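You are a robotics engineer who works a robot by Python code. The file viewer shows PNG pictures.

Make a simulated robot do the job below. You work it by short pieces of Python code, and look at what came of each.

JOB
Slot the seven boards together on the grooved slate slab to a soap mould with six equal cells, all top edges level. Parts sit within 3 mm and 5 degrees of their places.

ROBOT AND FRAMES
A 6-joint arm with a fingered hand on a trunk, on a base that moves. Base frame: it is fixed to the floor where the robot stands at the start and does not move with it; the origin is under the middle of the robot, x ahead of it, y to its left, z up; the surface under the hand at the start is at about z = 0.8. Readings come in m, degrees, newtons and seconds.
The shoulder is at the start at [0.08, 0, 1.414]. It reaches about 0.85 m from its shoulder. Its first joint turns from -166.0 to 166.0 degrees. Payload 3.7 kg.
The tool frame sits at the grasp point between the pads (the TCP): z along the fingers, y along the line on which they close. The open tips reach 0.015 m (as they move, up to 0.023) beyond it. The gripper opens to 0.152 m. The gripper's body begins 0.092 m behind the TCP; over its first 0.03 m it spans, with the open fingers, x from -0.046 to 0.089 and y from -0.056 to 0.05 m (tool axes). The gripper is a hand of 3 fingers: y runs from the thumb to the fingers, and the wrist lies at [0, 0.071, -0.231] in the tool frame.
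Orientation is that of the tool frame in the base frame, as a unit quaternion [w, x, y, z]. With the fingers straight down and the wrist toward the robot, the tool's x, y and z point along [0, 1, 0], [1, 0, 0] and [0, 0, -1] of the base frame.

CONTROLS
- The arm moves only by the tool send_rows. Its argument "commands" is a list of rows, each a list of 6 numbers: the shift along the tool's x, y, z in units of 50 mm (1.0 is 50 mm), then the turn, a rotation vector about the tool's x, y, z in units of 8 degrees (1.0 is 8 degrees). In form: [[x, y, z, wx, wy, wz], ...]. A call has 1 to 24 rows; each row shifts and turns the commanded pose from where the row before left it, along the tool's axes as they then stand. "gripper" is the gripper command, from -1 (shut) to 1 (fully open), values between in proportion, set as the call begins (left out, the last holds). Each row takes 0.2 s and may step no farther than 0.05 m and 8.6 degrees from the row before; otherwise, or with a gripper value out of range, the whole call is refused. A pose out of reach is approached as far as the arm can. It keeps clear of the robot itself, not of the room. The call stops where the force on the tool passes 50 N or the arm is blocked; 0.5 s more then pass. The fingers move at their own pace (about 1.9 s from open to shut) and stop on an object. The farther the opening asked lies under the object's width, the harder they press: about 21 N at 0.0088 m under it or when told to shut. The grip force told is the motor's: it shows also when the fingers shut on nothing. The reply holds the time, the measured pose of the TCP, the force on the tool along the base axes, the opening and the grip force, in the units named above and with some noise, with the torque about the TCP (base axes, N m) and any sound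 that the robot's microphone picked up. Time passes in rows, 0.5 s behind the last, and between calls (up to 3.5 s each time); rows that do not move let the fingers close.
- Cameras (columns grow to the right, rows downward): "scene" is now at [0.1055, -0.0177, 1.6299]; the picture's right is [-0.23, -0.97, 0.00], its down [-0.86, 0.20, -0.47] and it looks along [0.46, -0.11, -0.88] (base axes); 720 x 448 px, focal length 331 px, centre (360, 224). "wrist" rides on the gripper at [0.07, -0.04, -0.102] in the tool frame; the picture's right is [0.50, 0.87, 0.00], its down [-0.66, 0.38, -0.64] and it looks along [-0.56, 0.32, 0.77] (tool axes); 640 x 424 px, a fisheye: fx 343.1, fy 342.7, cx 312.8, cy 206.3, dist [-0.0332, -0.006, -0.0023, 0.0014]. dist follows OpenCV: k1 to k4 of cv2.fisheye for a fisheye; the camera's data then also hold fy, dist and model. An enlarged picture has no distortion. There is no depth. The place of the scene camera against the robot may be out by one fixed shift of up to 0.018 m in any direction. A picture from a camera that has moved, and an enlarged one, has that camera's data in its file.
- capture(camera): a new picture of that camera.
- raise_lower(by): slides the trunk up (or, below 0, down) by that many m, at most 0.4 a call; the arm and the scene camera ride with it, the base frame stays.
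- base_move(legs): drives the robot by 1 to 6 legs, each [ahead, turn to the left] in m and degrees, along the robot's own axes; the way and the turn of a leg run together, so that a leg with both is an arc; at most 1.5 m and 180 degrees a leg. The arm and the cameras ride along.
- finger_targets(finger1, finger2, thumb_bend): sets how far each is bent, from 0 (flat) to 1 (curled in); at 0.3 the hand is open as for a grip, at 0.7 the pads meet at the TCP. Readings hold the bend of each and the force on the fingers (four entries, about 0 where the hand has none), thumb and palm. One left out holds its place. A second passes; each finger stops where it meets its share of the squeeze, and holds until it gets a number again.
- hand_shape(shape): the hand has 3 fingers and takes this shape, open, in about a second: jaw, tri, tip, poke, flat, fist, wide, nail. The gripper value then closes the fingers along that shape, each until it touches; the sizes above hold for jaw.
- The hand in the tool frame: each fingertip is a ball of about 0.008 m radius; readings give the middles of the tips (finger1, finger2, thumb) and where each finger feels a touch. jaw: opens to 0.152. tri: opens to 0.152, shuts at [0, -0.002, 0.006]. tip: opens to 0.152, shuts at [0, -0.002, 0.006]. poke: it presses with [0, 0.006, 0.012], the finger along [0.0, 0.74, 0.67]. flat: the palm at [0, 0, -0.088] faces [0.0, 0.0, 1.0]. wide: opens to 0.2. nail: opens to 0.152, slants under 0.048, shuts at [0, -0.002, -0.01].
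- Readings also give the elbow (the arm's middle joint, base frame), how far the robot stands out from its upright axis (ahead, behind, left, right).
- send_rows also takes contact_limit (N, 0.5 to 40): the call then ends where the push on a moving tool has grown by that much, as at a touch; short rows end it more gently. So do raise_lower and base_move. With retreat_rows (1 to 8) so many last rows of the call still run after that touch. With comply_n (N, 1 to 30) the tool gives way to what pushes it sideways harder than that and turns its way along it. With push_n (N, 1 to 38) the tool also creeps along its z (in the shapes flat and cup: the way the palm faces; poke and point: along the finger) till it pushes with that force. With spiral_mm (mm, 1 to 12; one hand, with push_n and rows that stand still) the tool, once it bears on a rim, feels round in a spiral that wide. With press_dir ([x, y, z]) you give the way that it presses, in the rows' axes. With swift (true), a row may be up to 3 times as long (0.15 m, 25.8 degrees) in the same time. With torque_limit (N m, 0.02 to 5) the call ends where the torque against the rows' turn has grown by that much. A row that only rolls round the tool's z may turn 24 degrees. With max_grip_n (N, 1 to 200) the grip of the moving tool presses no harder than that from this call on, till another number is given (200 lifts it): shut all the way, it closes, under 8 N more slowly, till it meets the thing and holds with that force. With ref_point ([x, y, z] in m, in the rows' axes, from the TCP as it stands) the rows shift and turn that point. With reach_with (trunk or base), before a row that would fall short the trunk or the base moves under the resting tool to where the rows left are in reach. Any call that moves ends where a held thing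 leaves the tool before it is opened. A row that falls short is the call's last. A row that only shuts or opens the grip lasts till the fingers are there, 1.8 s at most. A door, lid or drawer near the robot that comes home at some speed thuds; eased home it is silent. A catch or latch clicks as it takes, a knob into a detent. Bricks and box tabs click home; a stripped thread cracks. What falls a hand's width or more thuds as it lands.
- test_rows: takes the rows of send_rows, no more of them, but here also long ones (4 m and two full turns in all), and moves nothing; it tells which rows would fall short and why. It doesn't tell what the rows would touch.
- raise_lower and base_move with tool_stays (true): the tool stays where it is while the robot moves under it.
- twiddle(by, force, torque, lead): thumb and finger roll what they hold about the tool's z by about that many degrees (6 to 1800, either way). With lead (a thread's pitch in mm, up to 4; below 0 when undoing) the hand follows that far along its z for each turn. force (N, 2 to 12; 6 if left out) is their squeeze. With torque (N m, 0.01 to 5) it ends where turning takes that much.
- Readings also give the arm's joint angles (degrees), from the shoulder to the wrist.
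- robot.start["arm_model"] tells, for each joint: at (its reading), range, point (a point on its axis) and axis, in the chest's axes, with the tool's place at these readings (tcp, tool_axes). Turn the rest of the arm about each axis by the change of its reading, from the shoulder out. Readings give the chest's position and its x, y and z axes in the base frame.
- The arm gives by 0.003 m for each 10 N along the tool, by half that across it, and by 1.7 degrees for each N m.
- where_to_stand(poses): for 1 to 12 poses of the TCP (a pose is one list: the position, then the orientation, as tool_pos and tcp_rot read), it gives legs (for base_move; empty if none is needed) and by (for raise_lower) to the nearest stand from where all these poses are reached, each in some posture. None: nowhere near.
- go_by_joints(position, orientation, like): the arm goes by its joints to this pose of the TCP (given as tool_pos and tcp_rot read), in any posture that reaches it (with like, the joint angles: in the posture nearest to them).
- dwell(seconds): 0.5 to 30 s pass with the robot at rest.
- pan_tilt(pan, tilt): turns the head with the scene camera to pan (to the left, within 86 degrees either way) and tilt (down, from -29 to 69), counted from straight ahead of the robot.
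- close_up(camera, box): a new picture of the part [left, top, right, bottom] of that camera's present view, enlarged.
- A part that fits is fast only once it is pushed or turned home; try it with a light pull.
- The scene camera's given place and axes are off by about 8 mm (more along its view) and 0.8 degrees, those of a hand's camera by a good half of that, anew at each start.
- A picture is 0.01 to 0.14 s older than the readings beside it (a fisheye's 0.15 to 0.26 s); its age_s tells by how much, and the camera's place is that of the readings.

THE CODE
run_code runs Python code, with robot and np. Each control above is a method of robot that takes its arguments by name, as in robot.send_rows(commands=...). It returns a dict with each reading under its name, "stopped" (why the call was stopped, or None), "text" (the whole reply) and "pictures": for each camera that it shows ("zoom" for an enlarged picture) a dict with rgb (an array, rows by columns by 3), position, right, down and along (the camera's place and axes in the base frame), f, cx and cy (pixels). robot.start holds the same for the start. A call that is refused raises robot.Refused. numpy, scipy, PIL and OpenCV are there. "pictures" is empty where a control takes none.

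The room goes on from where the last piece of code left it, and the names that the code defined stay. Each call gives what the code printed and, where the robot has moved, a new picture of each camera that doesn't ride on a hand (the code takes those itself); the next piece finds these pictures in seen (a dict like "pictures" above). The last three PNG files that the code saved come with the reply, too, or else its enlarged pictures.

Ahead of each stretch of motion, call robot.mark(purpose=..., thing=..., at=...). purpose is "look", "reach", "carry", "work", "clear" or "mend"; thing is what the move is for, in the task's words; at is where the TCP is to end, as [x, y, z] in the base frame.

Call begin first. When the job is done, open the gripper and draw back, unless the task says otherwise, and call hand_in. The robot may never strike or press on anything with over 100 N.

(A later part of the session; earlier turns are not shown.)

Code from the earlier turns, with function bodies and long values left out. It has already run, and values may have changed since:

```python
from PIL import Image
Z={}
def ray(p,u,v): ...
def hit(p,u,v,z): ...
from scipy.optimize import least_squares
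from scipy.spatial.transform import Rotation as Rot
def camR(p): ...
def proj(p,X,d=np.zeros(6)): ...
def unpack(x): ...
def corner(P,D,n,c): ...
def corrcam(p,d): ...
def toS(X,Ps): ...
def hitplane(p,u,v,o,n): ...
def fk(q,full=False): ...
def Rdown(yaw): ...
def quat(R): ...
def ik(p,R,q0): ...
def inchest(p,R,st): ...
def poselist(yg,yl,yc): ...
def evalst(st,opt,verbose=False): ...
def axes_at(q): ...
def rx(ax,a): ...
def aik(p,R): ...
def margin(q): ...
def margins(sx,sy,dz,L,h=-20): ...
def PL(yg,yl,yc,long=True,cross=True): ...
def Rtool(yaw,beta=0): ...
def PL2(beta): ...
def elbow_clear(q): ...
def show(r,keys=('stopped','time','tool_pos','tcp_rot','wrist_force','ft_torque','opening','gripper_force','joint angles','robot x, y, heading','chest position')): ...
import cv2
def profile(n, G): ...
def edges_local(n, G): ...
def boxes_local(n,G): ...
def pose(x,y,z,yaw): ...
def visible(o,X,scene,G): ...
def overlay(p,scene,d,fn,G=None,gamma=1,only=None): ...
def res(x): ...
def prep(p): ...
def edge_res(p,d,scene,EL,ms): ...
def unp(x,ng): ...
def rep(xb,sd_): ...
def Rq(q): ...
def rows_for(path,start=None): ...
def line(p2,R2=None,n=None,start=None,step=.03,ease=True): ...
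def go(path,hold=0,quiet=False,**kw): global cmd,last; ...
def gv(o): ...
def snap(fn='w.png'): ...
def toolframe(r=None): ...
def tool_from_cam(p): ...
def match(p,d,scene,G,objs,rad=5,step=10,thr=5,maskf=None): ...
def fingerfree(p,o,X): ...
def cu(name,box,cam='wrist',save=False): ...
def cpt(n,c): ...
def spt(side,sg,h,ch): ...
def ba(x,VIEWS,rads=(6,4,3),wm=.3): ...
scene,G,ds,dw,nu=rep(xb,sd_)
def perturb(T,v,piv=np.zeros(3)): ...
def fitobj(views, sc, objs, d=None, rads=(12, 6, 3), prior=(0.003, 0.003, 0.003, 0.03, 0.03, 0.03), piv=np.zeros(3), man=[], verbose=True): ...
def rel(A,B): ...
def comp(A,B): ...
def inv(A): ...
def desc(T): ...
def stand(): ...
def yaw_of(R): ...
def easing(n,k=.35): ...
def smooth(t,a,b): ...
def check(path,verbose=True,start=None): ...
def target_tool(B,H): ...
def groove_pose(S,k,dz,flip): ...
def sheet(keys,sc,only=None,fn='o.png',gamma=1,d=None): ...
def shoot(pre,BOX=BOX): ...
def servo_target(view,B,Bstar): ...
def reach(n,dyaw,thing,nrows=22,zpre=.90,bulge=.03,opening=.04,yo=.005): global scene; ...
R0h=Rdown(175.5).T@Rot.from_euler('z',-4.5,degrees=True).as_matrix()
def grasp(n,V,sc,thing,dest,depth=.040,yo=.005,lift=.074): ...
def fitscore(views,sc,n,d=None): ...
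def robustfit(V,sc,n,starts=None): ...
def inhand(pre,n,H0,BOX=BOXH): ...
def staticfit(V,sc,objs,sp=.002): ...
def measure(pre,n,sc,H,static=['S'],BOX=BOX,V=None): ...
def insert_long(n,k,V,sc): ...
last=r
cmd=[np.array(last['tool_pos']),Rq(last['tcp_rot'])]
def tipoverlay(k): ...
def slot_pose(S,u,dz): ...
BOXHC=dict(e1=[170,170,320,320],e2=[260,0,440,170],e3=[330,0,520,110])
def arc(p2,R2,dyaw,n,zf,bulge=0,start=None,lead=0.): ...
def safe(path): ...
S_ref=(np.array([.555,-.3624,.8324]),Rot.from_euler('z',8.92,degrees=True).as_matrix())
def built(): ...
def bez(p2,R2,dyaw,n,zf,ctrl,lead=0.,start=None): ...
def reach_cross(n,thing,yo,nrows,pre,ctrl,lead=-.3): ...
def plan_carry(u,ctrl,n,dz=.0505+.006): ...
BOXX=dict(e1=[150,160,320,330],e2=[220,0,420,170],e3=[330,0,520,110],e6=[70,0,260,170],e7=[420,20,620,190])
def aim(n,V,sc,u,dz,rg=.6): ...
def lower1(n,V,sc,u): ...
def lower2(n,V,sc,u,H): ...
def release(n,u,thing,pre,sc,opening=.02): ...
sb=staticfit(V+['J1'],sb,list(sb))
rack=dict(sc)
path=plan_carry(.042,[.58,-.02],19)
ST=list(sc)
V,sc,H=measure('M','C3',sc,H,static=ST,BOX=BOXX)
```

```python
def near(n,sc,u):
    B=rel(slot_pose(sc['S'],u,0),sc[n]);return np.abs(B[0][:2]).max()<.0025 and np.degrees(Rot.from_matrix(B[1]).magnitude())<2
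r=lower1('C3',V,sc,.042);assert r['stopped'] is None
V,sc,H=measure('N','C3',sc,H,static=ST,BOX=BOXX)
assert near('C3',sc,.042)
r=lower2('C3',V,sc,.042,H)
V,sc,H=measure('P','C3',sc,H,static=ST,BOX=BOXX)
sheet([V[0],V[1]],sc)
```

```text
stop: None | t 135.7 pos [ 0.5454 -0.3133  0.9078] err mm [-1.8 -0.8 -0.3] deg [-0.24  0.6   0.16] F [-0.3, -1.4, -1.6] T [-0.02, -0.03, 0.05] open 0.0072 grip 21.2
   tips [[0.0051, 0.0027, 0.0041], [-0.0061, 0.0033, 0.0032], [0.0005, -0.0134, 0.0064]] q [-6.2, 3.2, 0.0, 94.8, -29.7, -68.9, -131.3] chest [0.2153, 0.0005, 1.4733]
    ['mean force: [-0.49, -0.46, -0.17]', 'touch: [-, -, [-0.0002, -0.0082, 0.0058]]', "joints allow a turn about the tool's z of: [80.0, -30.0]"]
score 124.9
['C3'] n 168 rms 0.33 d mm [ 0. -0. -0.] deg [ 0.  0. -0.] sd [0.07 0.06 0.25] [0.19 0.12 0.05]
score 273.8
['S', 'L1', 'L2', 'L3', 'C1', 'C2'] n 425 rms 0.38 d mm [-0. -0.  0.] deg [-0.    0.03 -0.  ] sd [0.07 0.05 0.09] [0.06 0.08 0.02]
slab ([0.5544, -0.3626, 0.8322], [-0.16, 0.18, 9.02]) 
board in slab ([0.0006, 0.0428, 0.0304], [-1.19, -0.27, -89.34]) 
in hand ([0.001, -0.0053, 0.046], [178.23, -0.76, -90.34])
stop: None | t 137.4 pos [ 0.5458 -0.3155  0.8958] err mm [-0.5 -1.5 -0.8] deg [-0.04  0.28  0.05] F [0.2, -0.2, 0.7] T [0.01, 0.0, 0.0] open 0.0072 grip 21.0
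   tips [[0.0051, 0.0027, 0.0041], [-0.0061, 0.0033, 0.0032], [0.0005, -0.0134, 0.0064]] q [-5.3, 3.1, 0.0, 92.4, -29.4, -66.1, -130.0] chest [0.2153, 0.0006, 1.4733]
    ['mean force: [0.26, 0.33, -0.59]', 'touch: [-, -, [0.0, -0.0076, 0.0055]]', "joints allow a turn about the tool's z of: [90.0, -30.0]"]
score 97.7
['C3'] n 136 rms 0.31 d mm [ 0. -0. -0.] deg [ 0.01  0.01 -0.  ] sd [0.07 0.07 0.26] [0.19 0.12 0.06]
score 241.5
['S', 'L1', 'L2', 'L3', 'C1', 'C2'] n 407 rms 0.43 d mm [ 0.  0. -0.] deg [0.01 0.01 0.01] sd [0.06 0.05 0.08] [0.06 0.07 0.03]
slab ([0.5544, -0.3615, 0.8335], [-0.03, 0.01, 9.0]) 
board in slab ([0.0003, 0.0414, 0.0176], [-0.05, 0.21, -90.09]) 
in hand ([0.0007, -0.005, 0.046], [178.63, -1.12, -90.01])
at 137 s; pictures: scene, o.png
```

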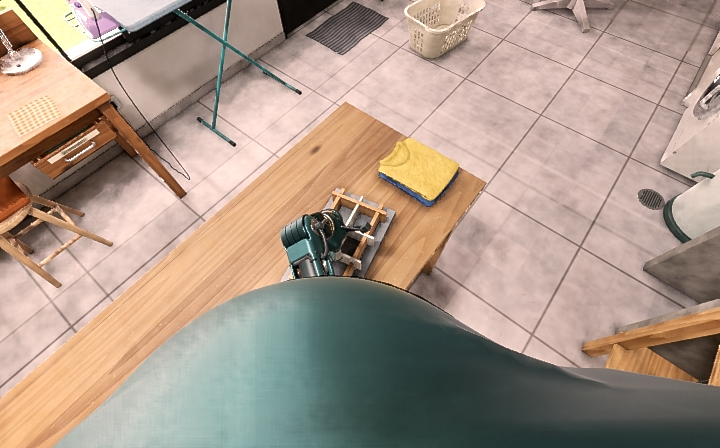

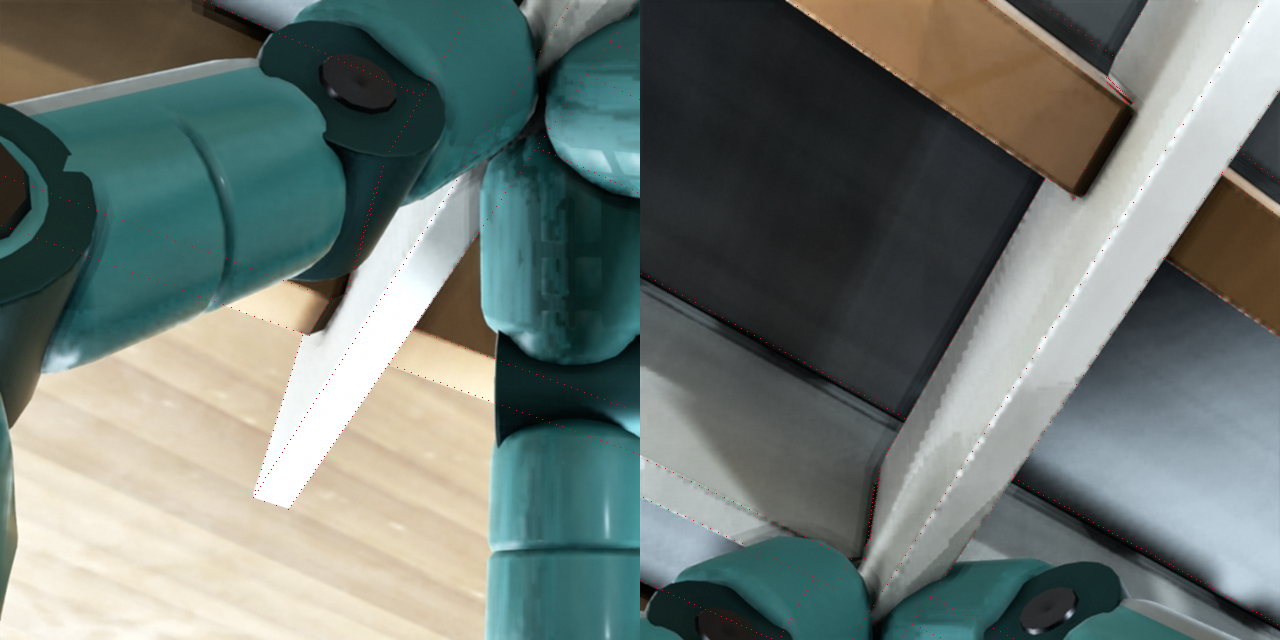

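```python
V,sc=release('C3',.042,'thin cross board','Q',sc)
```

```text
stop: None | t 139.6 pos [ 0.5474 -0.3154  0.9208] err mm [ 1.1 -1.4  0.8] deg [-0.04  0.28  0.05] F [0.7, -0.1, 0.0] T [-0.03, 0.0, -0.02] open 0.021 grip 0.1
   tips [[0.0165, 0.0086, 0.0059], [-0.016, 0.009, 0.0064], [-0.0002, -0.0183, 0.006]] q [-5.4, 3.2, 0.0, 97.5, -28.5, -70.7, -132.6] chest [0.2154, 0.0005, 1.4733]
    ['mean force: [0.18, 0.12, 0.38]', "joints allow a turn about the tool's z of: [80.0, -30.0]"]
score 366.1
['S', 'L1', 'L2', 'L3', 'C1', 'C2', 'C3'] n 619 rms 0.43 d mm [-0. -0.  0.] deg [-0.01  0.01  0.01] sd [0.05 0.04 0.08] [0.05 0.06 0.02]
L1 ([0.001, -0.0003, -0.0057], [-0.09, 0.57, 179.97]) 60
L2 ([0.062, -0.0005, -0.005], [-0.12, 0.31, 179.93]) 40
L3 ([-0.0622, -0.0012, -0.0034], [0.6, -0.09, -179.92]) 165
C1 ([0.0002, -0.128, 0.0002], [0.01, 0.2, -89.98]) 4
C2 ([-0.0003, -0.0423, 0.0013], [-0.12, -0.17, -90.05]) 51
C3 ([0.0001, 0.0416, 0.0003], [0.1, -0.16, -90.16]) 82
at 140 s; pictures: scene, w.png, o.png
```

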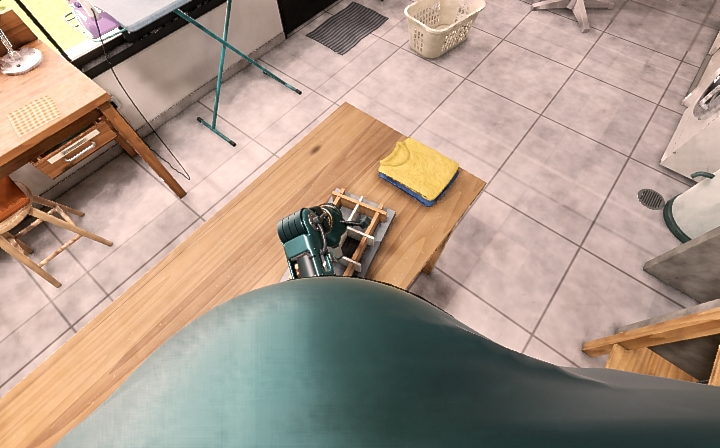

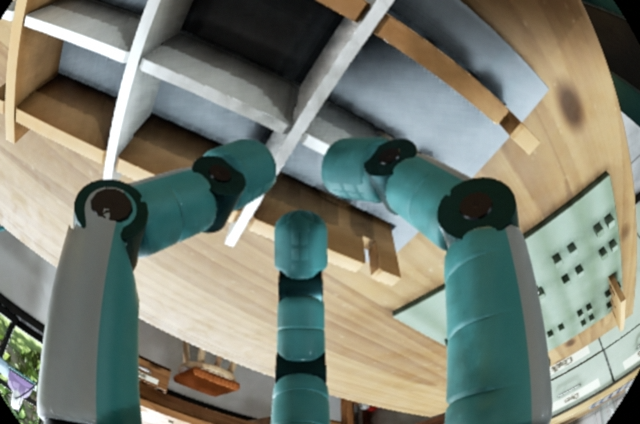

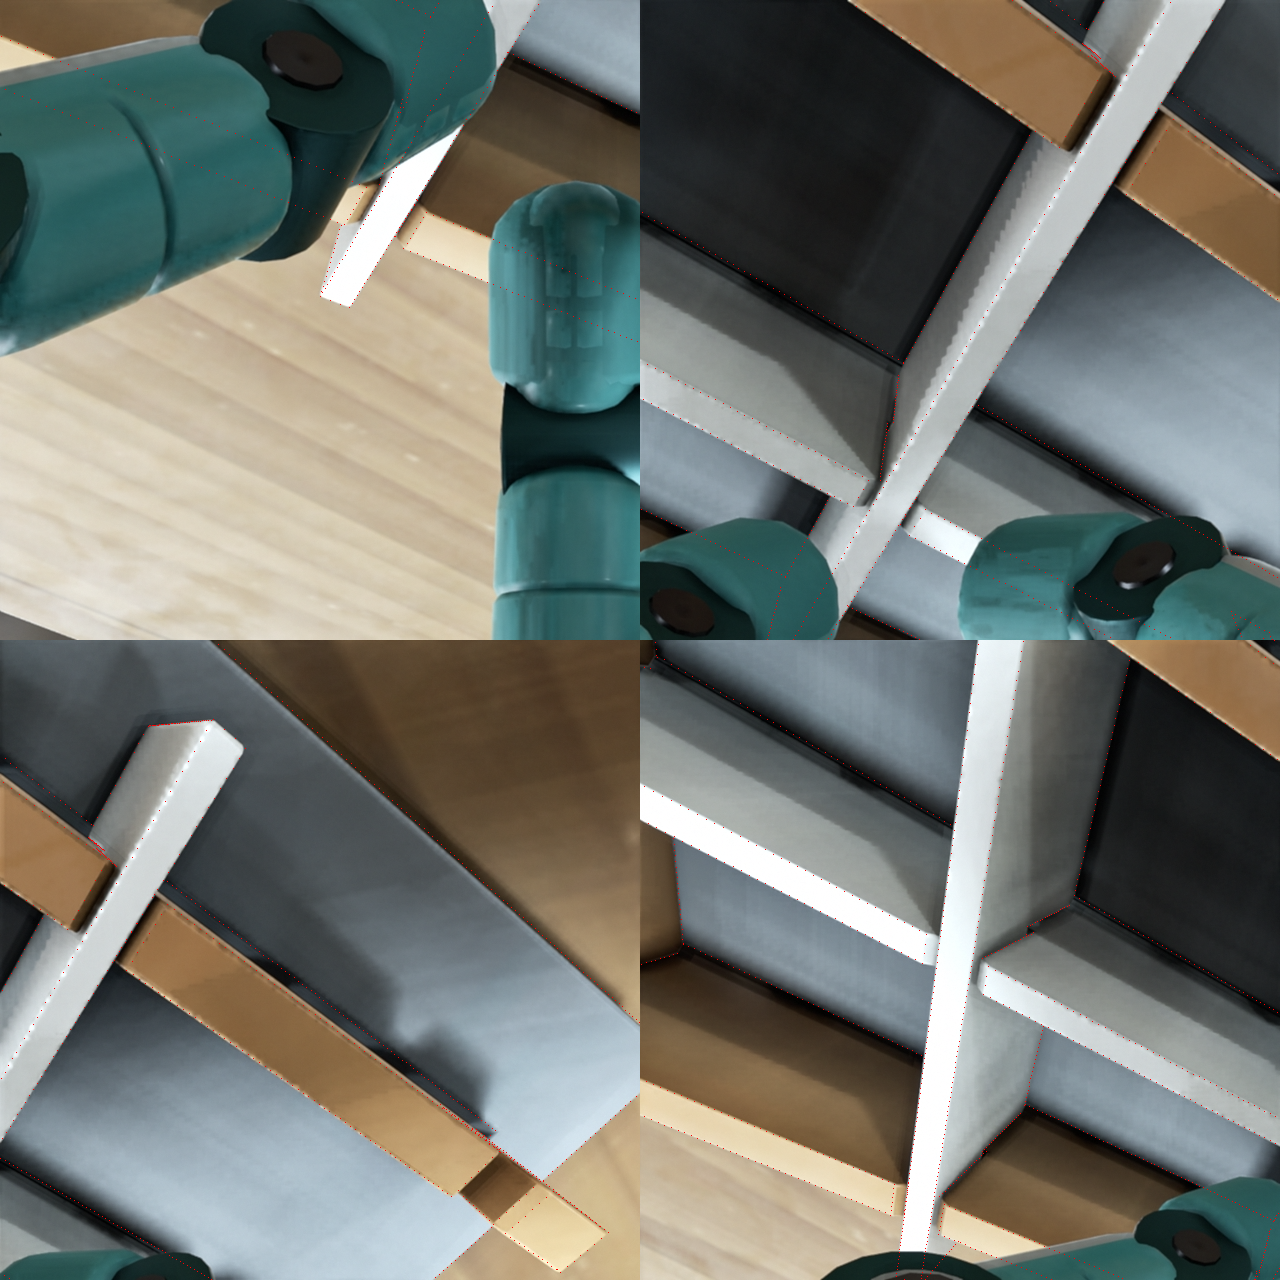

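```python
rack.pop('C3')
V,sc=reach_cross('C4','thick cross board',.007,18,'R',[.58,0.0],lead=-.2)
```

```text
min [24.0804  0.1163] max step 38.524939243997345 5.5754211020103845
stop: None | t 143.7 pos [0.4457 0.2454 0.8964] err mm [ 1.4 -1.  -0.6] deg [-0.08  0.08  0.04] F [-1.0, 0.0, 0.6] T [-0.02, 0.02, 0.0] open 0.0346 grip 0.0
   tips [[0.0218, 0.0119, 0.0058], [-0.0225, 0.013, 0.0057], [-0.001, -0.0249, 0.0055]] q [-113.7, 3.8, 0.0, 91.8, -38.7, -85.7, -104.0] chest [0.2154, 0.0008, 1.4733]
    ['mean force: [-0.28, 0.31, -0.06]', "joints allow a turn about the tool's z of: [50.0, -60.0]"]
score 160.8
['C4'] n 211 rms 0.29 d mm [-0.  0. -0.] deg [0.03 0.05 0.  ] sd [0.07 0.07 0.2 ] [0.16 0.11 0.05]
['C4'] n 210 rms 0.28 d mm [ 0. -0. -0.] deg [0.   0.01 0.  ] sd [0.05 0.06 0.2 ] [0.16 0.12 0.05]
([0.4518, 0.2462, 0.8174], [0.36, 0.07, -4.7]) ([0.0, -0.0061, 0.0785], [-179.69, 0.08, -89.88])
at 144 s; pictures: scene, w.png, o.png
```

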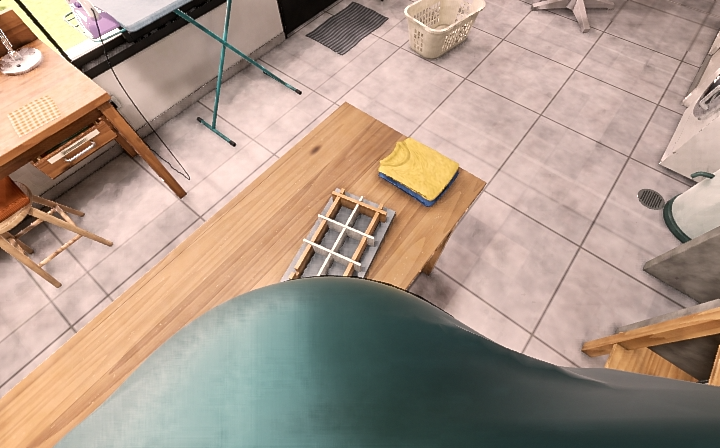

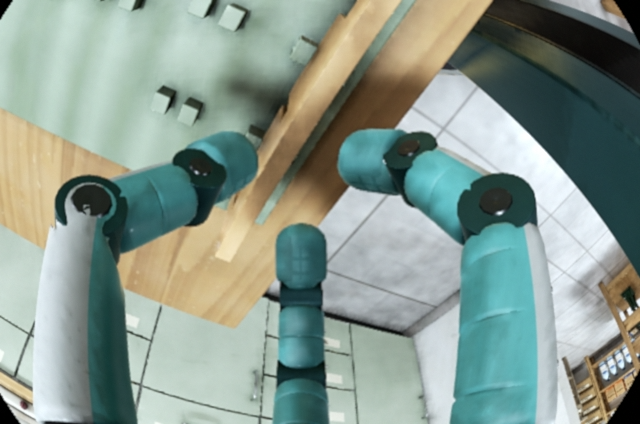

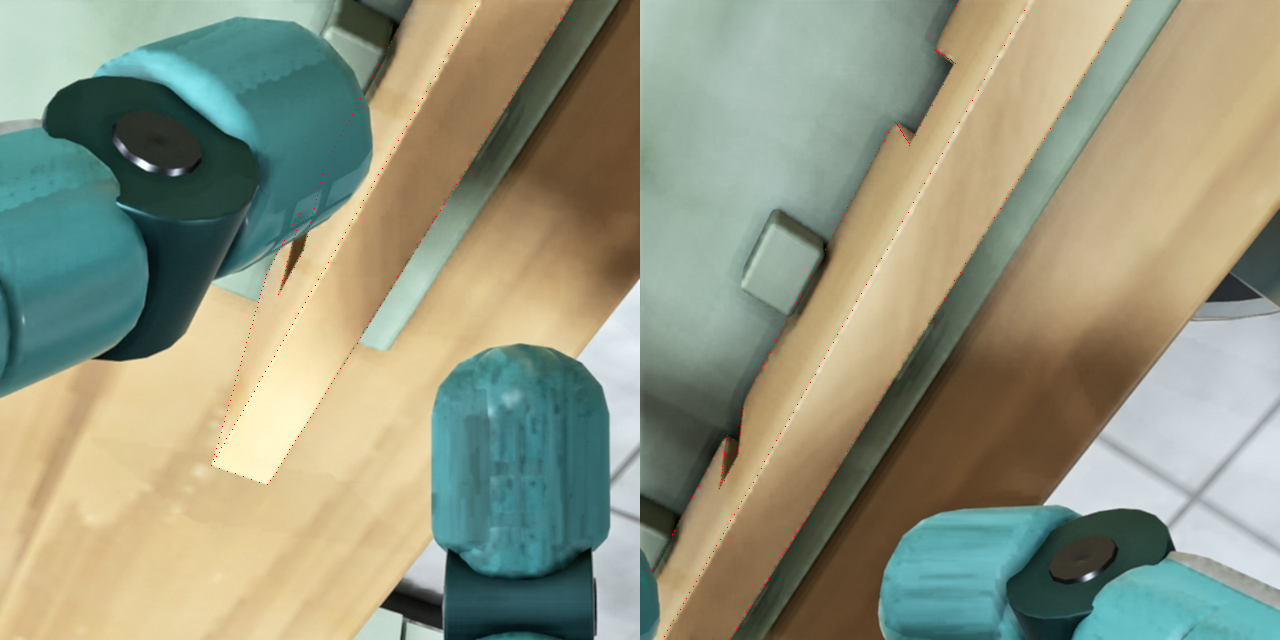

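```python
r=grasp('C4',V,sc,'thick cross board',slot_pose(S_ref,.128,.067)[0],depth=.047,yo=.0072,lift=.072)
H=inhand('T','C4',(np.array([0,-.007,.046]),R0h),BOXHC)
assert np.linalg.norm(H[0]-[0,-.007,.046])<.003 and np.degrees(Rot.from_matrix(H[1]@R0h.T).magnitude())<4
path=plan_carry(.130,[.58,.02],18)
r=go(path,hold=2)
sc=built();ST=list(sc)
V,sc,H=measure('U','C4',sc,H,static=ST,BOX=BOXX)
sheet([V[0],V[1],V[2],V[3]],sc)
```

```text
stop: None | t 144.8 pos [0.4451 0.2451 0.864 ] err mm [ 1.9 -1.4 -1.5] deg [-0.16  0.17  0.16] F [-1.2, -0.3, 0.0] T [0.01, 0.0, 0.01] open 0.0346 grip 0.1
    ["joints allow a turn about the tool's z of: [70.0, -60.0]"]
stop: None | t 146.5 pos [0.4451 0.2452 0.8643] err mm [ 1.9 -1.3 -1.2] deg [-0.07  0.25 -0.  ] F [0.3, 0.3, -0.4] T [0.01, 0.04, -0.01] open 0.0143 grip 21.3
   tips [[0.0082, 0.0051, 0.002], [-0.0072, 0.0035, 0.0047], [0.0002, -0.0173, 0.0059]] q [-113.7, 4.2, 0.0, 84.7, -39.2, -80.6, -99.7] chest [0.2154, 0.0007, 1.4733]
    ['mean force: [-0.06, 0.17, 0.32]', 'touch: [[0.0077, -0.0006, 0.0092], [-0.0075, -0.001, 0.0057], [0.0005, -0.0116, 0.0058]]', "joints allow a turn about the tool's z of: [70.0, -60.0]"]
[6.2, 9.2, 0.1, 0.1, 13.5, 0.1]
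stop: None | t 148.2 pos [0.4448 0.246  0.9378] err mm [ 1.6 -0.5  0.3] deg [-0.07  0.25 -0.  ] F [-0.1, -0.3, -0.8] T [0.01, 0.01, 0.0] open 0.0126 grip 7.9
   tips [[0.0092, 0.0053, 0.0041], [-0.006, 0.0046, 0.0041], [-0.0002, -0.0145, 0.0061]] q [-113.8, 3.9, 0.0, 100.8, -38.6, -92.9, -109.5] chest [0.2154, 0.0009, 1.4733]
    ['touch: [[0.0083, 0.0005, 0.0111], [-0.0058, -0.001, 0.0123], [-0.0002, -0.0101, 0.009]]', "joints allow a turn about the tool's z of: [30.0, -50.0]"]
score 41.9
['C4'] n 74 rms 0.38 d mm [ 0.   0.  -0.1] deg [-0.07 -0.11 -0.07] sd [0.14 0.13 0.38] [0.28 0.43 0.13]
in hand ([0.0005, -0.0122, 0.0478], [179.78, 3.81, -90.12])
Traceback (most recent call last):
  File "code71", line 3, in <module>
    assert np.linalg.norm(H[0]-[0,-.007,.046])<.003 and np.degrees(Rot.from_matrix(H[1]@R0h.T).magnitude())<4
           ^^^^^^^^^^^^^^^^^^^^^^^^^^^^^^^^^^^^^^^^^^^^^^^^^^^^^^^^^^^^^^^^^^^^^^^^^^^^^^^^^^^^^^^^^^^^^^^^^^
AssertionError
at 148 s; pictures: scene, o.png
```

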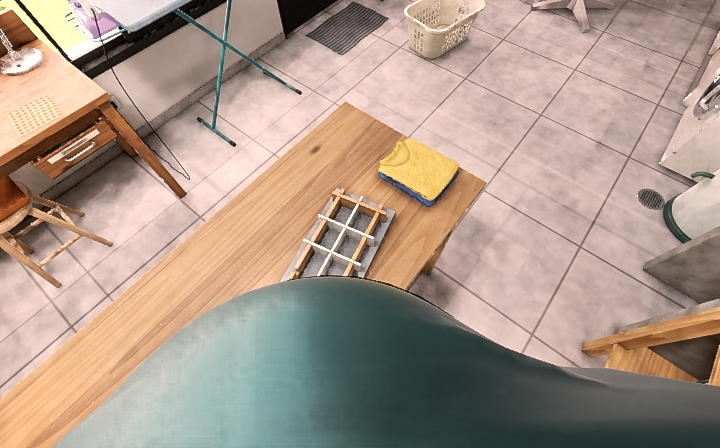

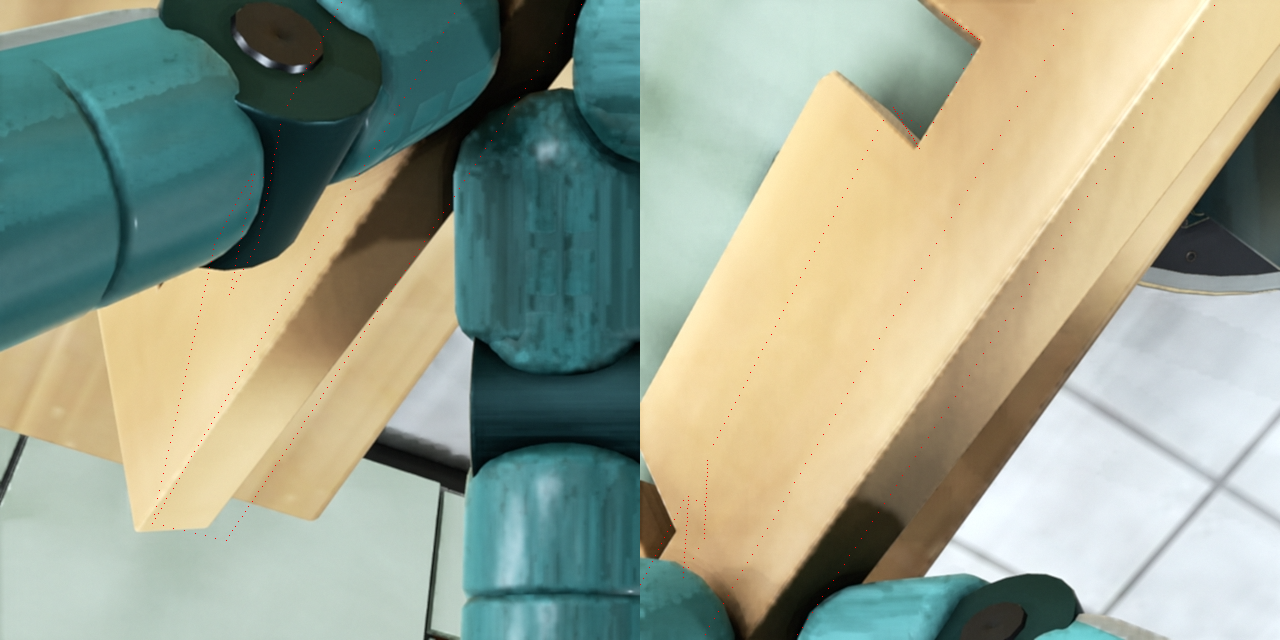

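```python
w=snap();print(last['text'])
V=shoot('T',dict(e1=[150,150,320,320],e2=[220,0,440,200],e3=[300,0,520,110]))
H0=(np.array([0,-.007,.046]),R0h);Tc=tool_from_cam(Z[V[0]]);best=[]
for ro in range(10,46,5):
    for dz in(0,-.003):
        s={'C4':perturb(comp(Tc,H0),np.array([0,0,dz,0,-np.radians(ro),0]),np.array([0,0,.046]))}
        s=fitobj(V,s,['C4'],rads=(25,14,7,3),piv=np.array([0,0,.044]),prior=(.004,.004,.004,.06,.1,.06),verbose=False);best.append((fitscore(V,s,'C4'),ro,s))
best.sort(key=lambda b:-b[0]);print([(round(b[0]),b[1]) for b in best])
s=fitobj(V,best[0][2],['C4'],rads=(6,3),piv=np.array([0,0,.044]));H=rel(Tc,s['C4']);print(desc(H),desc(s['C4']))
sheet(V,s)
```

```text
time: 148.2
tool_pos: [0.4448, 0.246, 0.9378]
tcp_rot: [-0.002, -0.678, 0.735, 0.001]
wrist_force: [-0.1, -0.3, -0.8]
ft_torque: [0.01, 0.01, 0.0]
opening: 0.0126
gripper_force: 7.9
shape: jaw
bend: [0.7, 0.71, 0.66]
finger forces: [2.4, 4.9, 0.1, 0.0, 5.7, 0.1]
fingertips: [[0.0092, 0.0053, 0.0041], [-0.006, 0.0046, 0.0041], [-0.0002, -0.0145, 0.0061]]
touch: [[0.0083, 0.0005, 0.0111], [-0.0058, -0.001, 0.0123], [-0.0002, -0.0101, 0.009]]
joint angles: [-113.8, 3.9, 0.0, 100.8, -38.6, -92.9, -109.5]
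elbow: [0.2935, 0.0032, 1.1337]
joints allow a turn about the tool's z of: [30.0, -50.0]
trunk travel left (down, up): [-0.835, 0.005]
robot x, y, heading: [0.2187, -0.0014, -41.7]
stands out: [0.268, 0.268, 0.388, 0.304]
chest position: [0.2154, 0.0009, 1.4733]
chest axes: [[0.7446, -0.6675, 0.0001], [0.6675, 0.7446, -0.0002], [0.0001, 0.0002, 1.0]]
head pan, tilt: [-13.3, 62.1]
[(165, 25), (164, 20), (164, 20), (164, 30), (164, 25), (164, 30), (164, 10), (164, 15), (164, 15), (164, 10), (133, 35), (104, 35), (73, 40), (66, 40), (51, 45), (30, 45)]
['C4'] n 242 rms 0.36 d mm [-0. -0. -0.] deg [ 0.01 -0.   -0.  ] sd [0.12 0.08 0.12] [0.11 0.18 0.09]
([0.0002, -0.0257, 0.0455], [-178.45, 24.4, -85.57]) ([0.4697, 0.2421, 0.8917], [1.54, -24.21, -9.03])
at 148 s; pictures: w.png, o.png
```

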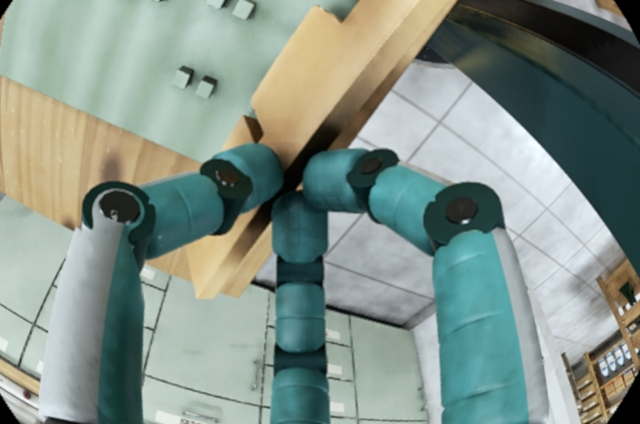

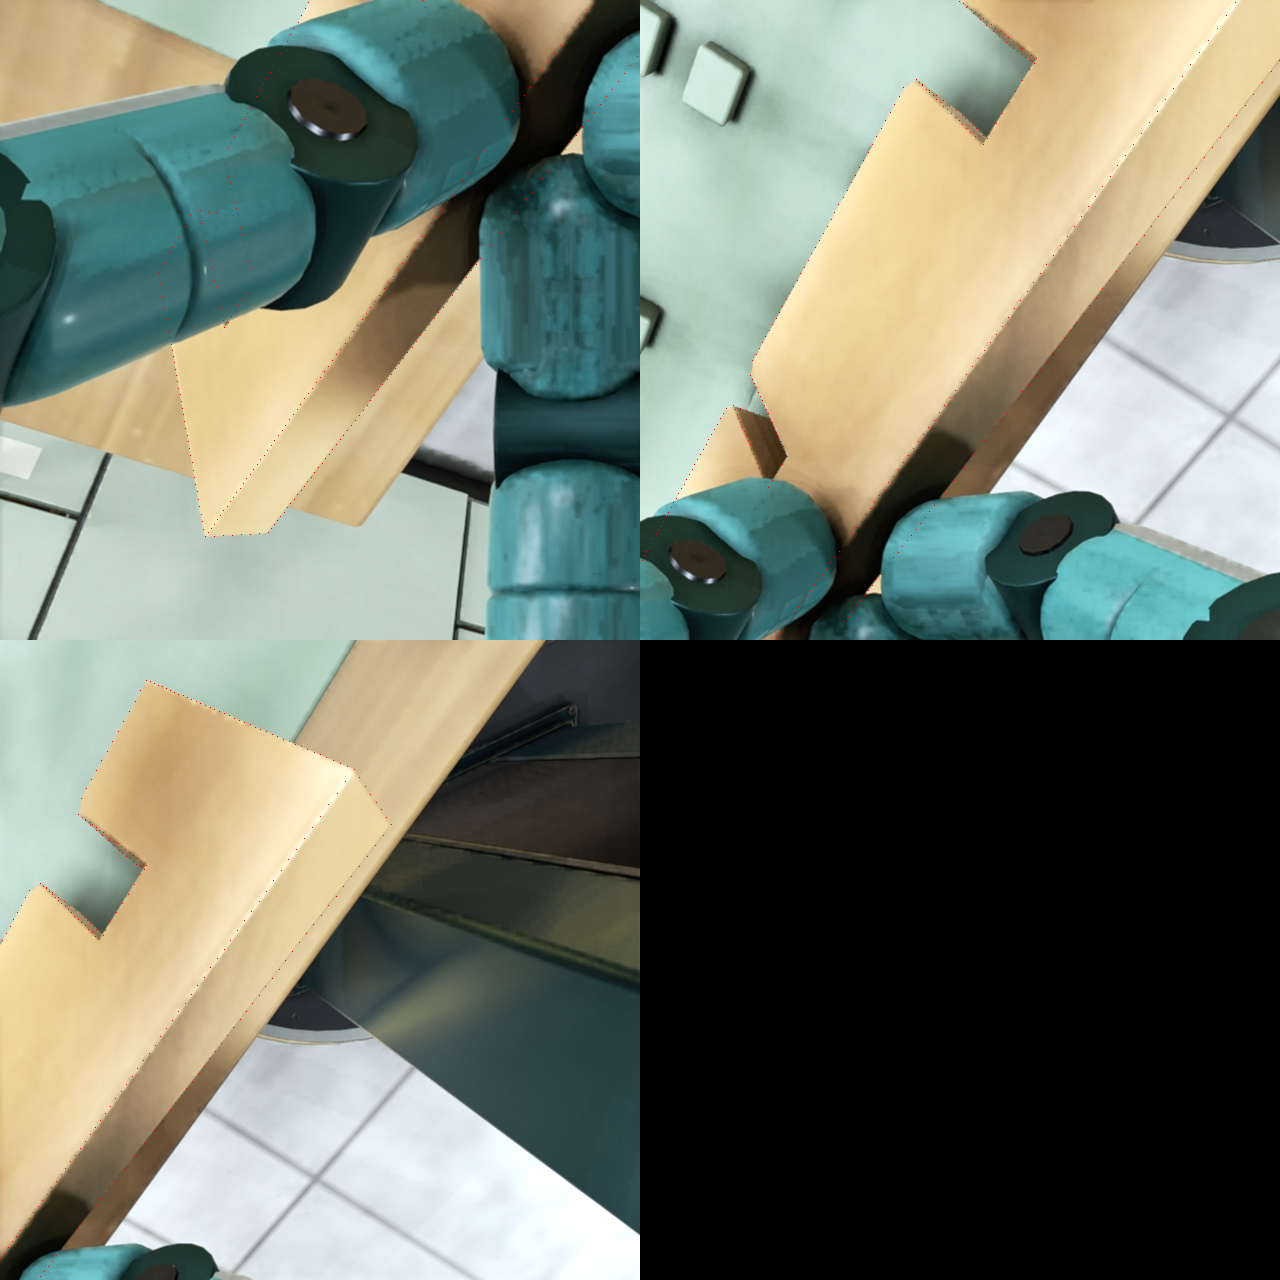

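```python
B0=sc['C4'];B0=(B0[0],Rot.from_euler('z',-4.55,degrees=True).as_matrix())
He=perturb(H,np.array([0,0,-.003,0,-np.radians(2),0]),np.array([0,0,.046]))
Tt=target_tool((B0[0]+[0,0,.021],B0[1]),He);print(desc(Tt))
path=line(Tt[0],Tt[1],n=4,ease=False);safe(path)
robot.mark(purpose='mend',thing='thick cross board',at=[float(v) for v in Tt[0]])
r=go(path,hold=2,max_grip_n=5);print(r['finger forces'])
snap()
```

```text
([0.4475, 0.2461, 0.8936], [153.56, 0.43, -90.53])
min [23.717   0.1186] max step 11.035925452331833 6.691917540041466
stop: None | t 149.8 pos [0.449  0.2442 0.8933] err mm [ 1.5 -1.9 -0.3] deg [0.06 0.61 0.08] F [-0.3, -0.6, -0.4] T [0.01, 0.02, -0.03] open 0.0127 grip 5.2
   tips [[0.0092, 0.0053, 0.0041], [-0.006, 0.0039, 0.0045], [-0.0002, -0.0145, 0.0061]] q [-95.8, 11.4, 0.0, 82.8, -10.3, -86.2, -125.5] chest [0.2149, 0.0006, 1.4733]
    ['mean force: [0.17, 0.32, -0.79]', 'touch: [[0.0091, 0.0001, 0.0121], [-0.0058, -0.0009, 0.0135], [-0.0005, -0.0104, 0.0086]]', "joints allow a turn about the tool's z of: [60.0, -40.0]"]
[2.3, 4.6, 0.0, 0.0, 5.8, 0.0]
at 150 s; pictures: scene, w.png
```

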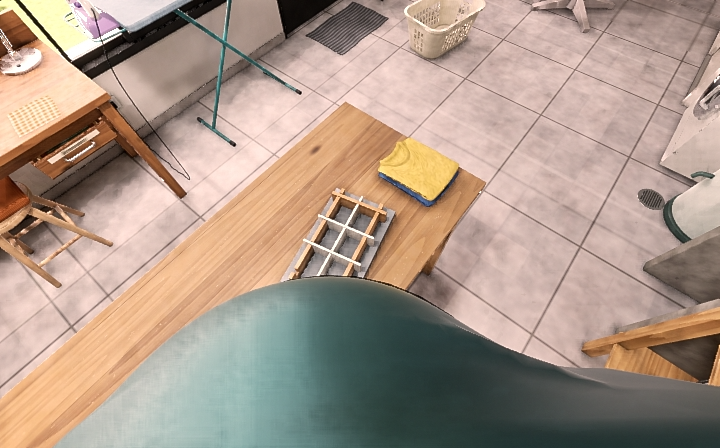

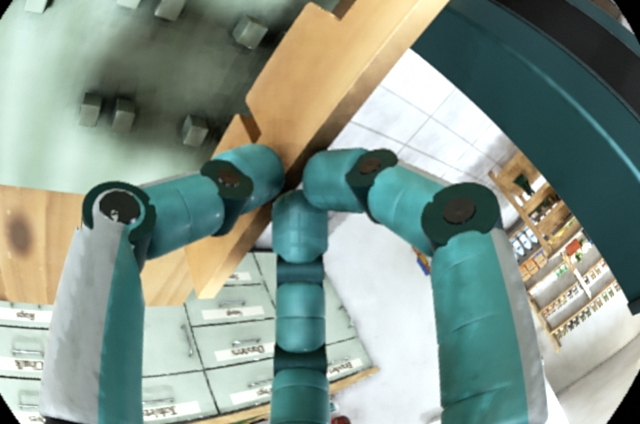

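```python
V=shoot('V',dict(e1=[150,150,320,320],e2=[220,0,440,200],e3=[300,0,520,110]));cu('Vp',[160,0,300,160])
Tc=tool_from_cam(Z[V[0]]);s={'C4':comp(Tc,H)}
s=fitobj(V,s,['C4'],rads=(14,7,3),piv=np.array([0,0,.044]),prior=(.004,.004,.004,.06,.1,.06));H=rel(Tc,s['C4']);print(desc(H),desc(s['C4']),desc(rel(B0,s['C4'])))
# holder blocks, from the picture before the grasp
B4=sc['C4']
for zt_ in(.008,.010,.012):
    print(zt_,[(rel(B4,(hit(corrcam(Z['Re2'],dw),u,v,B4[0][2]+zt_),np.eye(3)))[0][:2]*1000).round(1).tolist() for u,v in[(134,211),(184,240),(155,313),(108,283)]])
Image.fromarray(np.hstack([Z['Vp']['rgb'],Z['Re2']['rgb']])).save('p.png');sheet(V[:2],s)
```

```text
['C4'] n 237 rms 0.35 d mm [ 0.  -0.  -0.1] deg [-0.07 -3.72  0.07] sd [0.13 0.08 0.12] [0.12 0.18 0.11]
([0.0005, -0.0284, 0.0444], [-178.51, 28.12, -85.54]) ([0.4553, 0.2436, 0.8405], [-0.09, -1.22, -4.56]) ([0.0037, -0.0023, 0.0232], [-0.09, -1.22, -0.01])
0.008 [[16.2, -36.7], [6.9, -37.0], [5.4, -24.6], [14.8, -24.8]]
0.01 [[16.3, -37.0], [7.2, -37.4], [5.7, -25.0], [14.9, -25.3]]
0.012 [[16.5, -37.4], [7.4, -37.7], [6.0, -25.5], [15.1, -25.8]]
at 150 s; pictures: p.png, o.png
```

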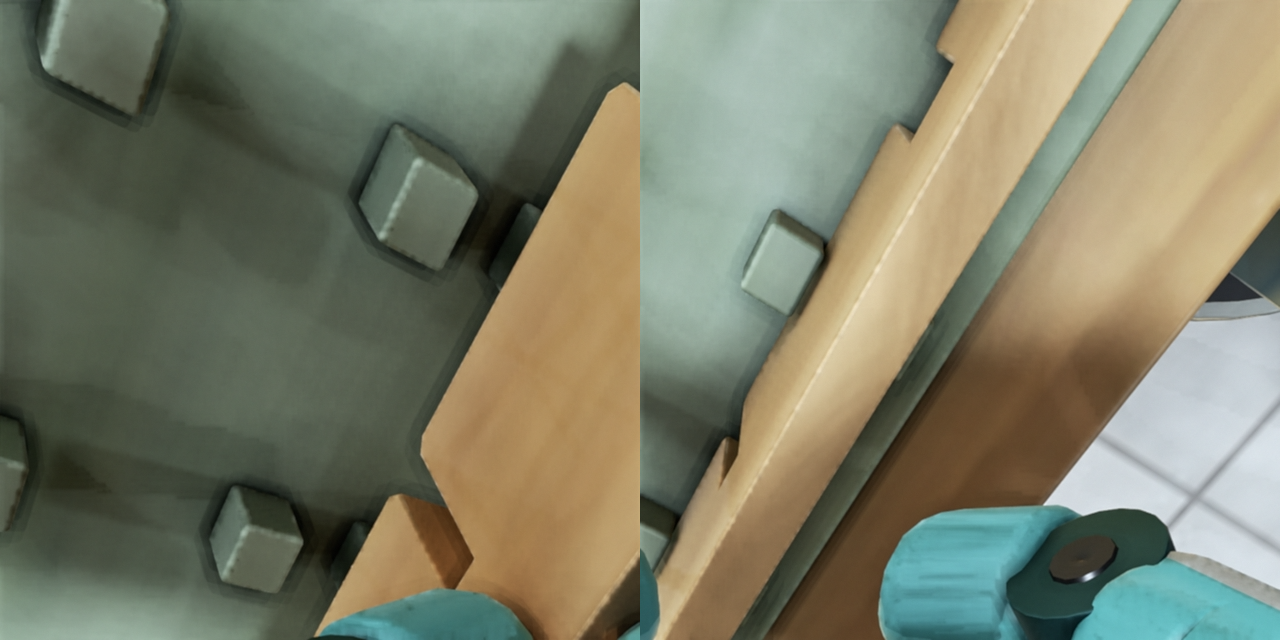

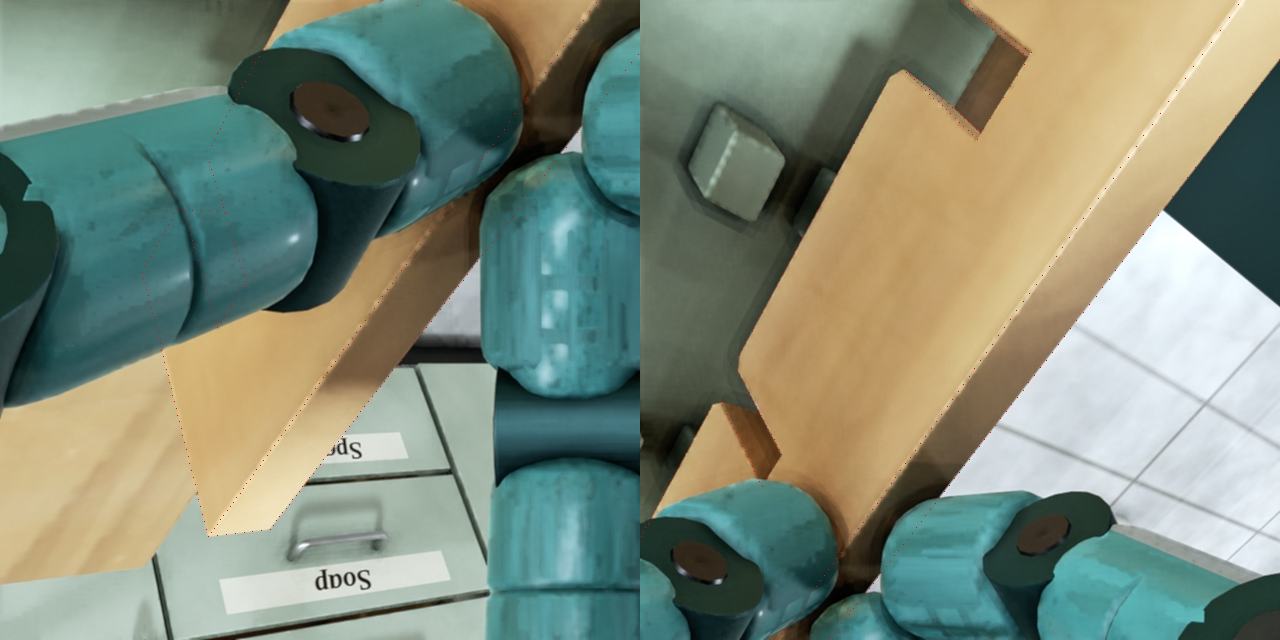

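```python
pp=[((1,-1,-1,1,'o'),(417,156)),((1,-1,-1,1,'i'),(479,198)),((1,-1,1,1,'i'),(439,272)),((1,-1,1,1,'o'),(377,236)),((1,-1,-1,0,'o'),(396,122)),((1,-1,1,0,'o'),(358,200)),
((1,1,-1,1,'o'),(245,508)),((1,1,-1,1,'i'),(304,540)),((1,1,1,1,'i'),(277,593)),((1,1,1,1,'o'),(219,578)),((1,1,-1,0,'o'),(232,485)),((1,1,1,0,'o'),(208,540)),
((-1,-1,-1,0,'i'),(525,203)),((-1,-1,1,0,'i'),(489,273)),((-1,1,-1,0,'i'),(355,521)),((-1,1,1,0,'i'),(335,562))]
def pegres(x):
    T=perturb(B0,np.r_[x[:3],0,0,x[3]]);g,w,l,h,c=x[4:];r=[]
    for (sx,sy,e,top,io),uv in pp:
        X=np.array([sx*(g/2+(w if io=='o' else 0)),sy*c+e*l/2,top*h]);r+=list((proj(Z['Vp'],T[1]@X+T[0],dw)[0]-uv)/2)
    return np.r_[r,x[2]/.001,(c-.031)/.0003,x[3]/.01]
so=least_squares(pegres,[0,0,0,0,.0115,.01,.012,.01,.031],x_scale=.001);print(so.x,so.fun.round(1),np.sqrt(np.diag(np.linalg.inv(so.jac.T@so.jac))))
Bp=perturb(B0,np.r_[so.x[:3],0,0,so.x[3]]);print(desc(rel(Bp,s['C4'])))
```

```text
[ 0.0037 -0.001  -0.0019 -0.0079  0.0124  0.0101  0.0115  0.0104  0.0301] [-0.6 -0.7  0.7 -2.4  1.1 -1.   0.1  0.4 -1.1  0.4 -0.1  1.6 -0.2  6.4  0.3 -1.3  0.6 -1.9  0.  -1.3  0.2 -1.2  0.1 -1.7  0.7  0.4 -0.   0.2  0.7 -0.6 -2.4
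  3.2 -1.9 -2.9 -0.8] [0.0004 0.0004 0.0008 0.0024 0.0003 0.0002 0.0002 0.0003 0.0002]
([0.0001, -0.0013, 0.0251], [-0.09, -1.22, 0.44])
at 150 s; pictures: none, as the robot has not moved
```

```python
T=servo_target(V[0],s['C4'],(Bp[0]+[0,0,.0125],Bp[1]))
r=go(line(*T,n=2,ease=False),hold=2,contact_limit=2.5)
V=shoot('W',dict(e1=[150,150,320,320],e2=[220,0,440,200],e3=[300,0,520,110]));cu('Wp',[170,0,310,160])
Tc=tool_from_cam(Z[V[0]]);s={'C4':comp(Tc,H)}
s=fitobj(V,s,['C4'],rads=(14,7,3),piv=np.array([0,0,.044]),prior=(.004,.004,.004,.06,.1,.06));H=rel(Tc,s['C4']);print(desc(H),desc(rel(Bp,s['C4'])))
def pegoverlay(k,T):
    im=np.ascontiguousarray(Z[k]['rgb'].copy());g,w,l,h,c=so.x[4:]
    for (sx,sy,e,top,io),uv in pp:
        X=np.array([sx*(g/2+(w if io=='o' else 0)),sy*c+e*l/2,top*h]);u,v=proj(Z[k],T[1]@X+T[0],dw)[0];cv2.circle(im,(int(u),int(v)),2,(255,0,0),-1)
    return im
Image.fromarray(np.hstack([pegoverlay('Wp',Bp),overlay(Z[V[1]],s,dw,None)])).save('o.png')
```

```text
stop: None | t 150.8 pos [0.4502 0.2459 0.88  ] err mm [ 1.5 -1.4 -1.1] deg [-0.01 -0.01 -0.01] F [0.1, 0.9, -0.1] T [0.0, 0.01, -0.01] open 0.0127 grip 5.0
   tips [[0.0092, 0.0053, 0.0041], [-0.006, 0.0039, 0.0045], [-0.0002, -0.0145, 0.0061]] q [-95.4, 12.0, 0.0, 79.1, -9.8, -83.6, -124.9] chest [0.2154, 0.0007, 1.4733]
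    ['mean force: [-0.13, -0.31, -0.54]', 'touch: [[0.0087, 0.0007, 0.0125], [-0.0051, -0.0008, 0.0133], [0.0001, -0.0101, 0.0088]]', "joints allow a turn about the tool's z of: [90.0, -40.0]"]
['C4'] n 238 rms 0.36 d mm [-0.1 -0.  -0.1] deg [ 0.15  0.47 -0.1 ] sd [0.13 0.08 0.11] [0.11 0.18 0.11]
([0.0004, -0.028, 0.0446], [-178.31, 27.65, -85.44]) ([-0.0013, 0.0015, 0.0126], [0.15, -0.05, -0.07])
at 151 s; pictures: scene, o.png
```

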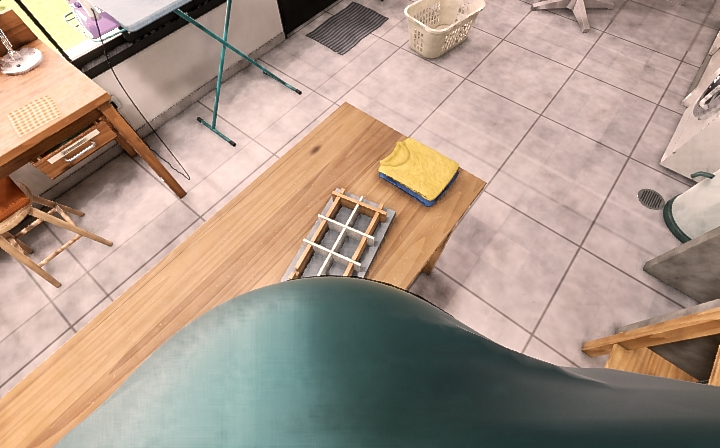

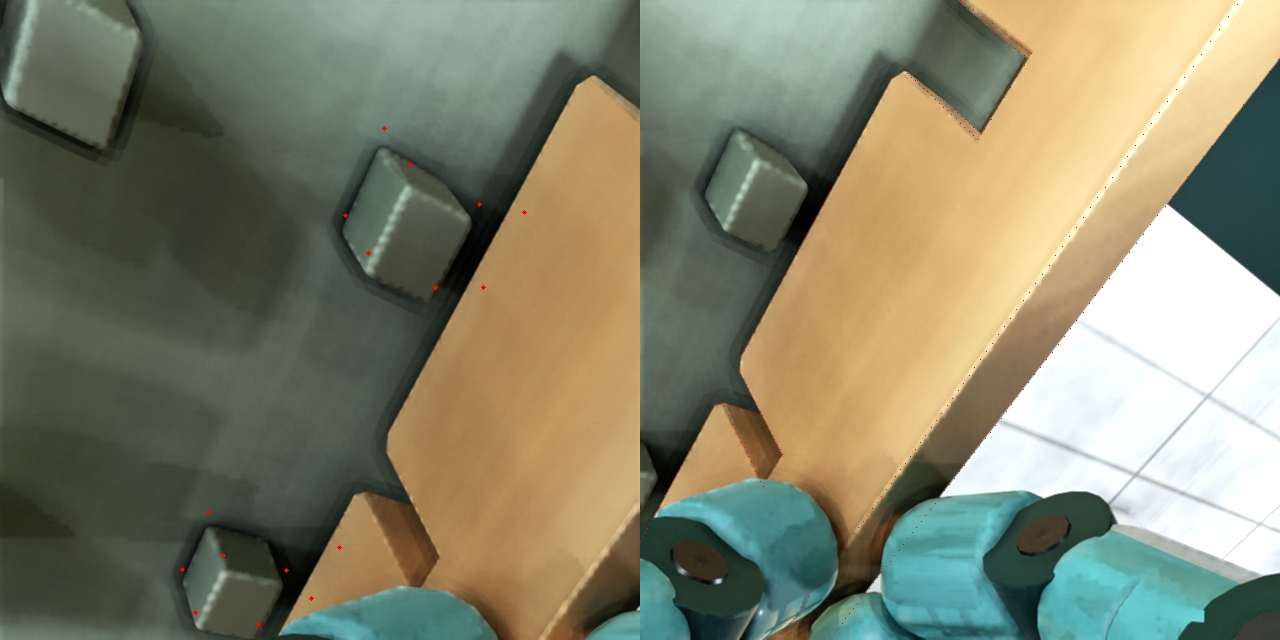

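```python
pp2=[((1,-1,-1,1,'o'),(408,181)),((1,-1,-1,1,'i'),(471,220)),((1,-1,1,1,'i'),(428,303)),((1,-1,1,1,'o'),(366,272)),((1,-1,-1,0,'o'),(385,145)),((1,-1,1,0,'o'),(343,233)),
((1,1,-1,1,'o'),(224,566)),((1,1,-1,1,'i'),(281,592)),((1,1,1,1,'o'),(197,625)),((1,1,-1,0,'o'),(208,524)),((1,1,1,0,'o'),(184,586))]
def pegres2(x):
    T=perturb(Bp,np.r_[x[:3],0,0,x[3]]);g,w,l,h,c=so.x[4:];r=[]
    for (sx,sy,e,top,io),uv in pp2:
        X=np.array([sx*(g/2+(w if io=='o' else 0)),sy*c+e*l/2,top*h]);r+=list((proj(Z['Wp'],T[1]@X+T[0],dw)[0]-uv)/2)
    return np.r_[r,x[2]/.001,x[3]/.005]
s3=least_squares(pegres2,[0,0,0,0],x_scale=.001);print(s3.x,s3.fun.round(1))
Bp2=perturb(Bp,np.r_[s3.x[:3],0,0,s3.x[3]]);e=rel(Bp2,s['C4']);print(desc(e))
assert abs(e[0][0])<.003
p1=cmd[0]+Bp2[1]@[-e[0][0]*.9,0,0]+[0,0,-.001]
path=[(p1,cmd[1])];path+=line(p1+[0,0,-(e[0][2]-.001)-.0005],n=4,start=path[-1],ease=False)
r=go(path,hold=2,contact_limit=2.5)
V=shoot('X',dict(e1=[150,150,320,320],e2=[220,0,440,200],e3=[300,0,520,110]));cu('Xp',[170,0,310,160])
Tc=tool_from_cam(Z[V[0]]);s={'C4':comp(Tc,H)}
s=fitobj(V,s,['C4'],rads=(14,7,3),piv=np.array([0,0,.044]),prior=(.004,.004,.004,.06,.1,.06));H=rel(Tc,s['C4']);print(desc(H),desc(rel(Bp2,s['C4'])))
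Image.fromarray(np.hstack([pegoverlay('Xp',Bp2),overlay(Z[V[1]],s,dw,None)])).save('o.png')
```

```text
[-0.0002  0.0017  0.001   0.0041] [-0.6  1.   2.3  0.8  2.3  0.2 -0.6 -0.5 -2.   0.7 -0.6 -0.4 -1.   1.6  2.2 -4.1 -1.   0.4 -0.2  1.2 -1.  -1.7  1.   0.8]
([-0.0011, -0.0002, 0.0115], [0.15, -0.05, -0.31])
stop: stopped in row 2: the force on the tool changed by as much as was asked; the commanded pose now lies on the row's line, as far along as the tool got | t 151.8 pos [0.4505 0.2459 0.8799] err mm [ 0.8 -1.3 10.8] deg [-0.01 -0.01 -0.01] F [-0.6, 0.4, -0.1] T [0.05, -0.03, 0.01] open 0.0126 grip 5.0
   tips [[0.0092, 0.0053, 0.0041], [-0.006, 0.0039, 0.0045], [-0.0002, -0.0145, 0.0061]] q [-95.4, 12.0, 0.0, 79.2, -9.8, -83.5, -125.0] chest [0.2155, 0.0009, 1.4733]
    ['touch: [[0.0094, -0.0005, 0.012], [-0.0061, -0.0007, 0.0131], [0.0001, -0.0098, 0.0091]]', "joints allow a turn about the tool's z of: [90.0, -40.0]", "stopped in row 2: the force on the tool changed by as much as was asked; the commanded pose now lies on the row's line, as far along as the tool got"]
['C4'] n 238 rms 0.36 d mm [-0.  0.  0.] deg [-0.07  0.2  -0.07] sd [0.14 0.08 0.12] [0.11 0.18 0.11]
([0.0004, -0.0278, 0.0446], [-178.35, 27.45, -85.38]) ([-0.0011, -0.0002, 0.0115], [0.08, 0.14, -0.37])
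at 152 s; pictures: scene, o.png
```

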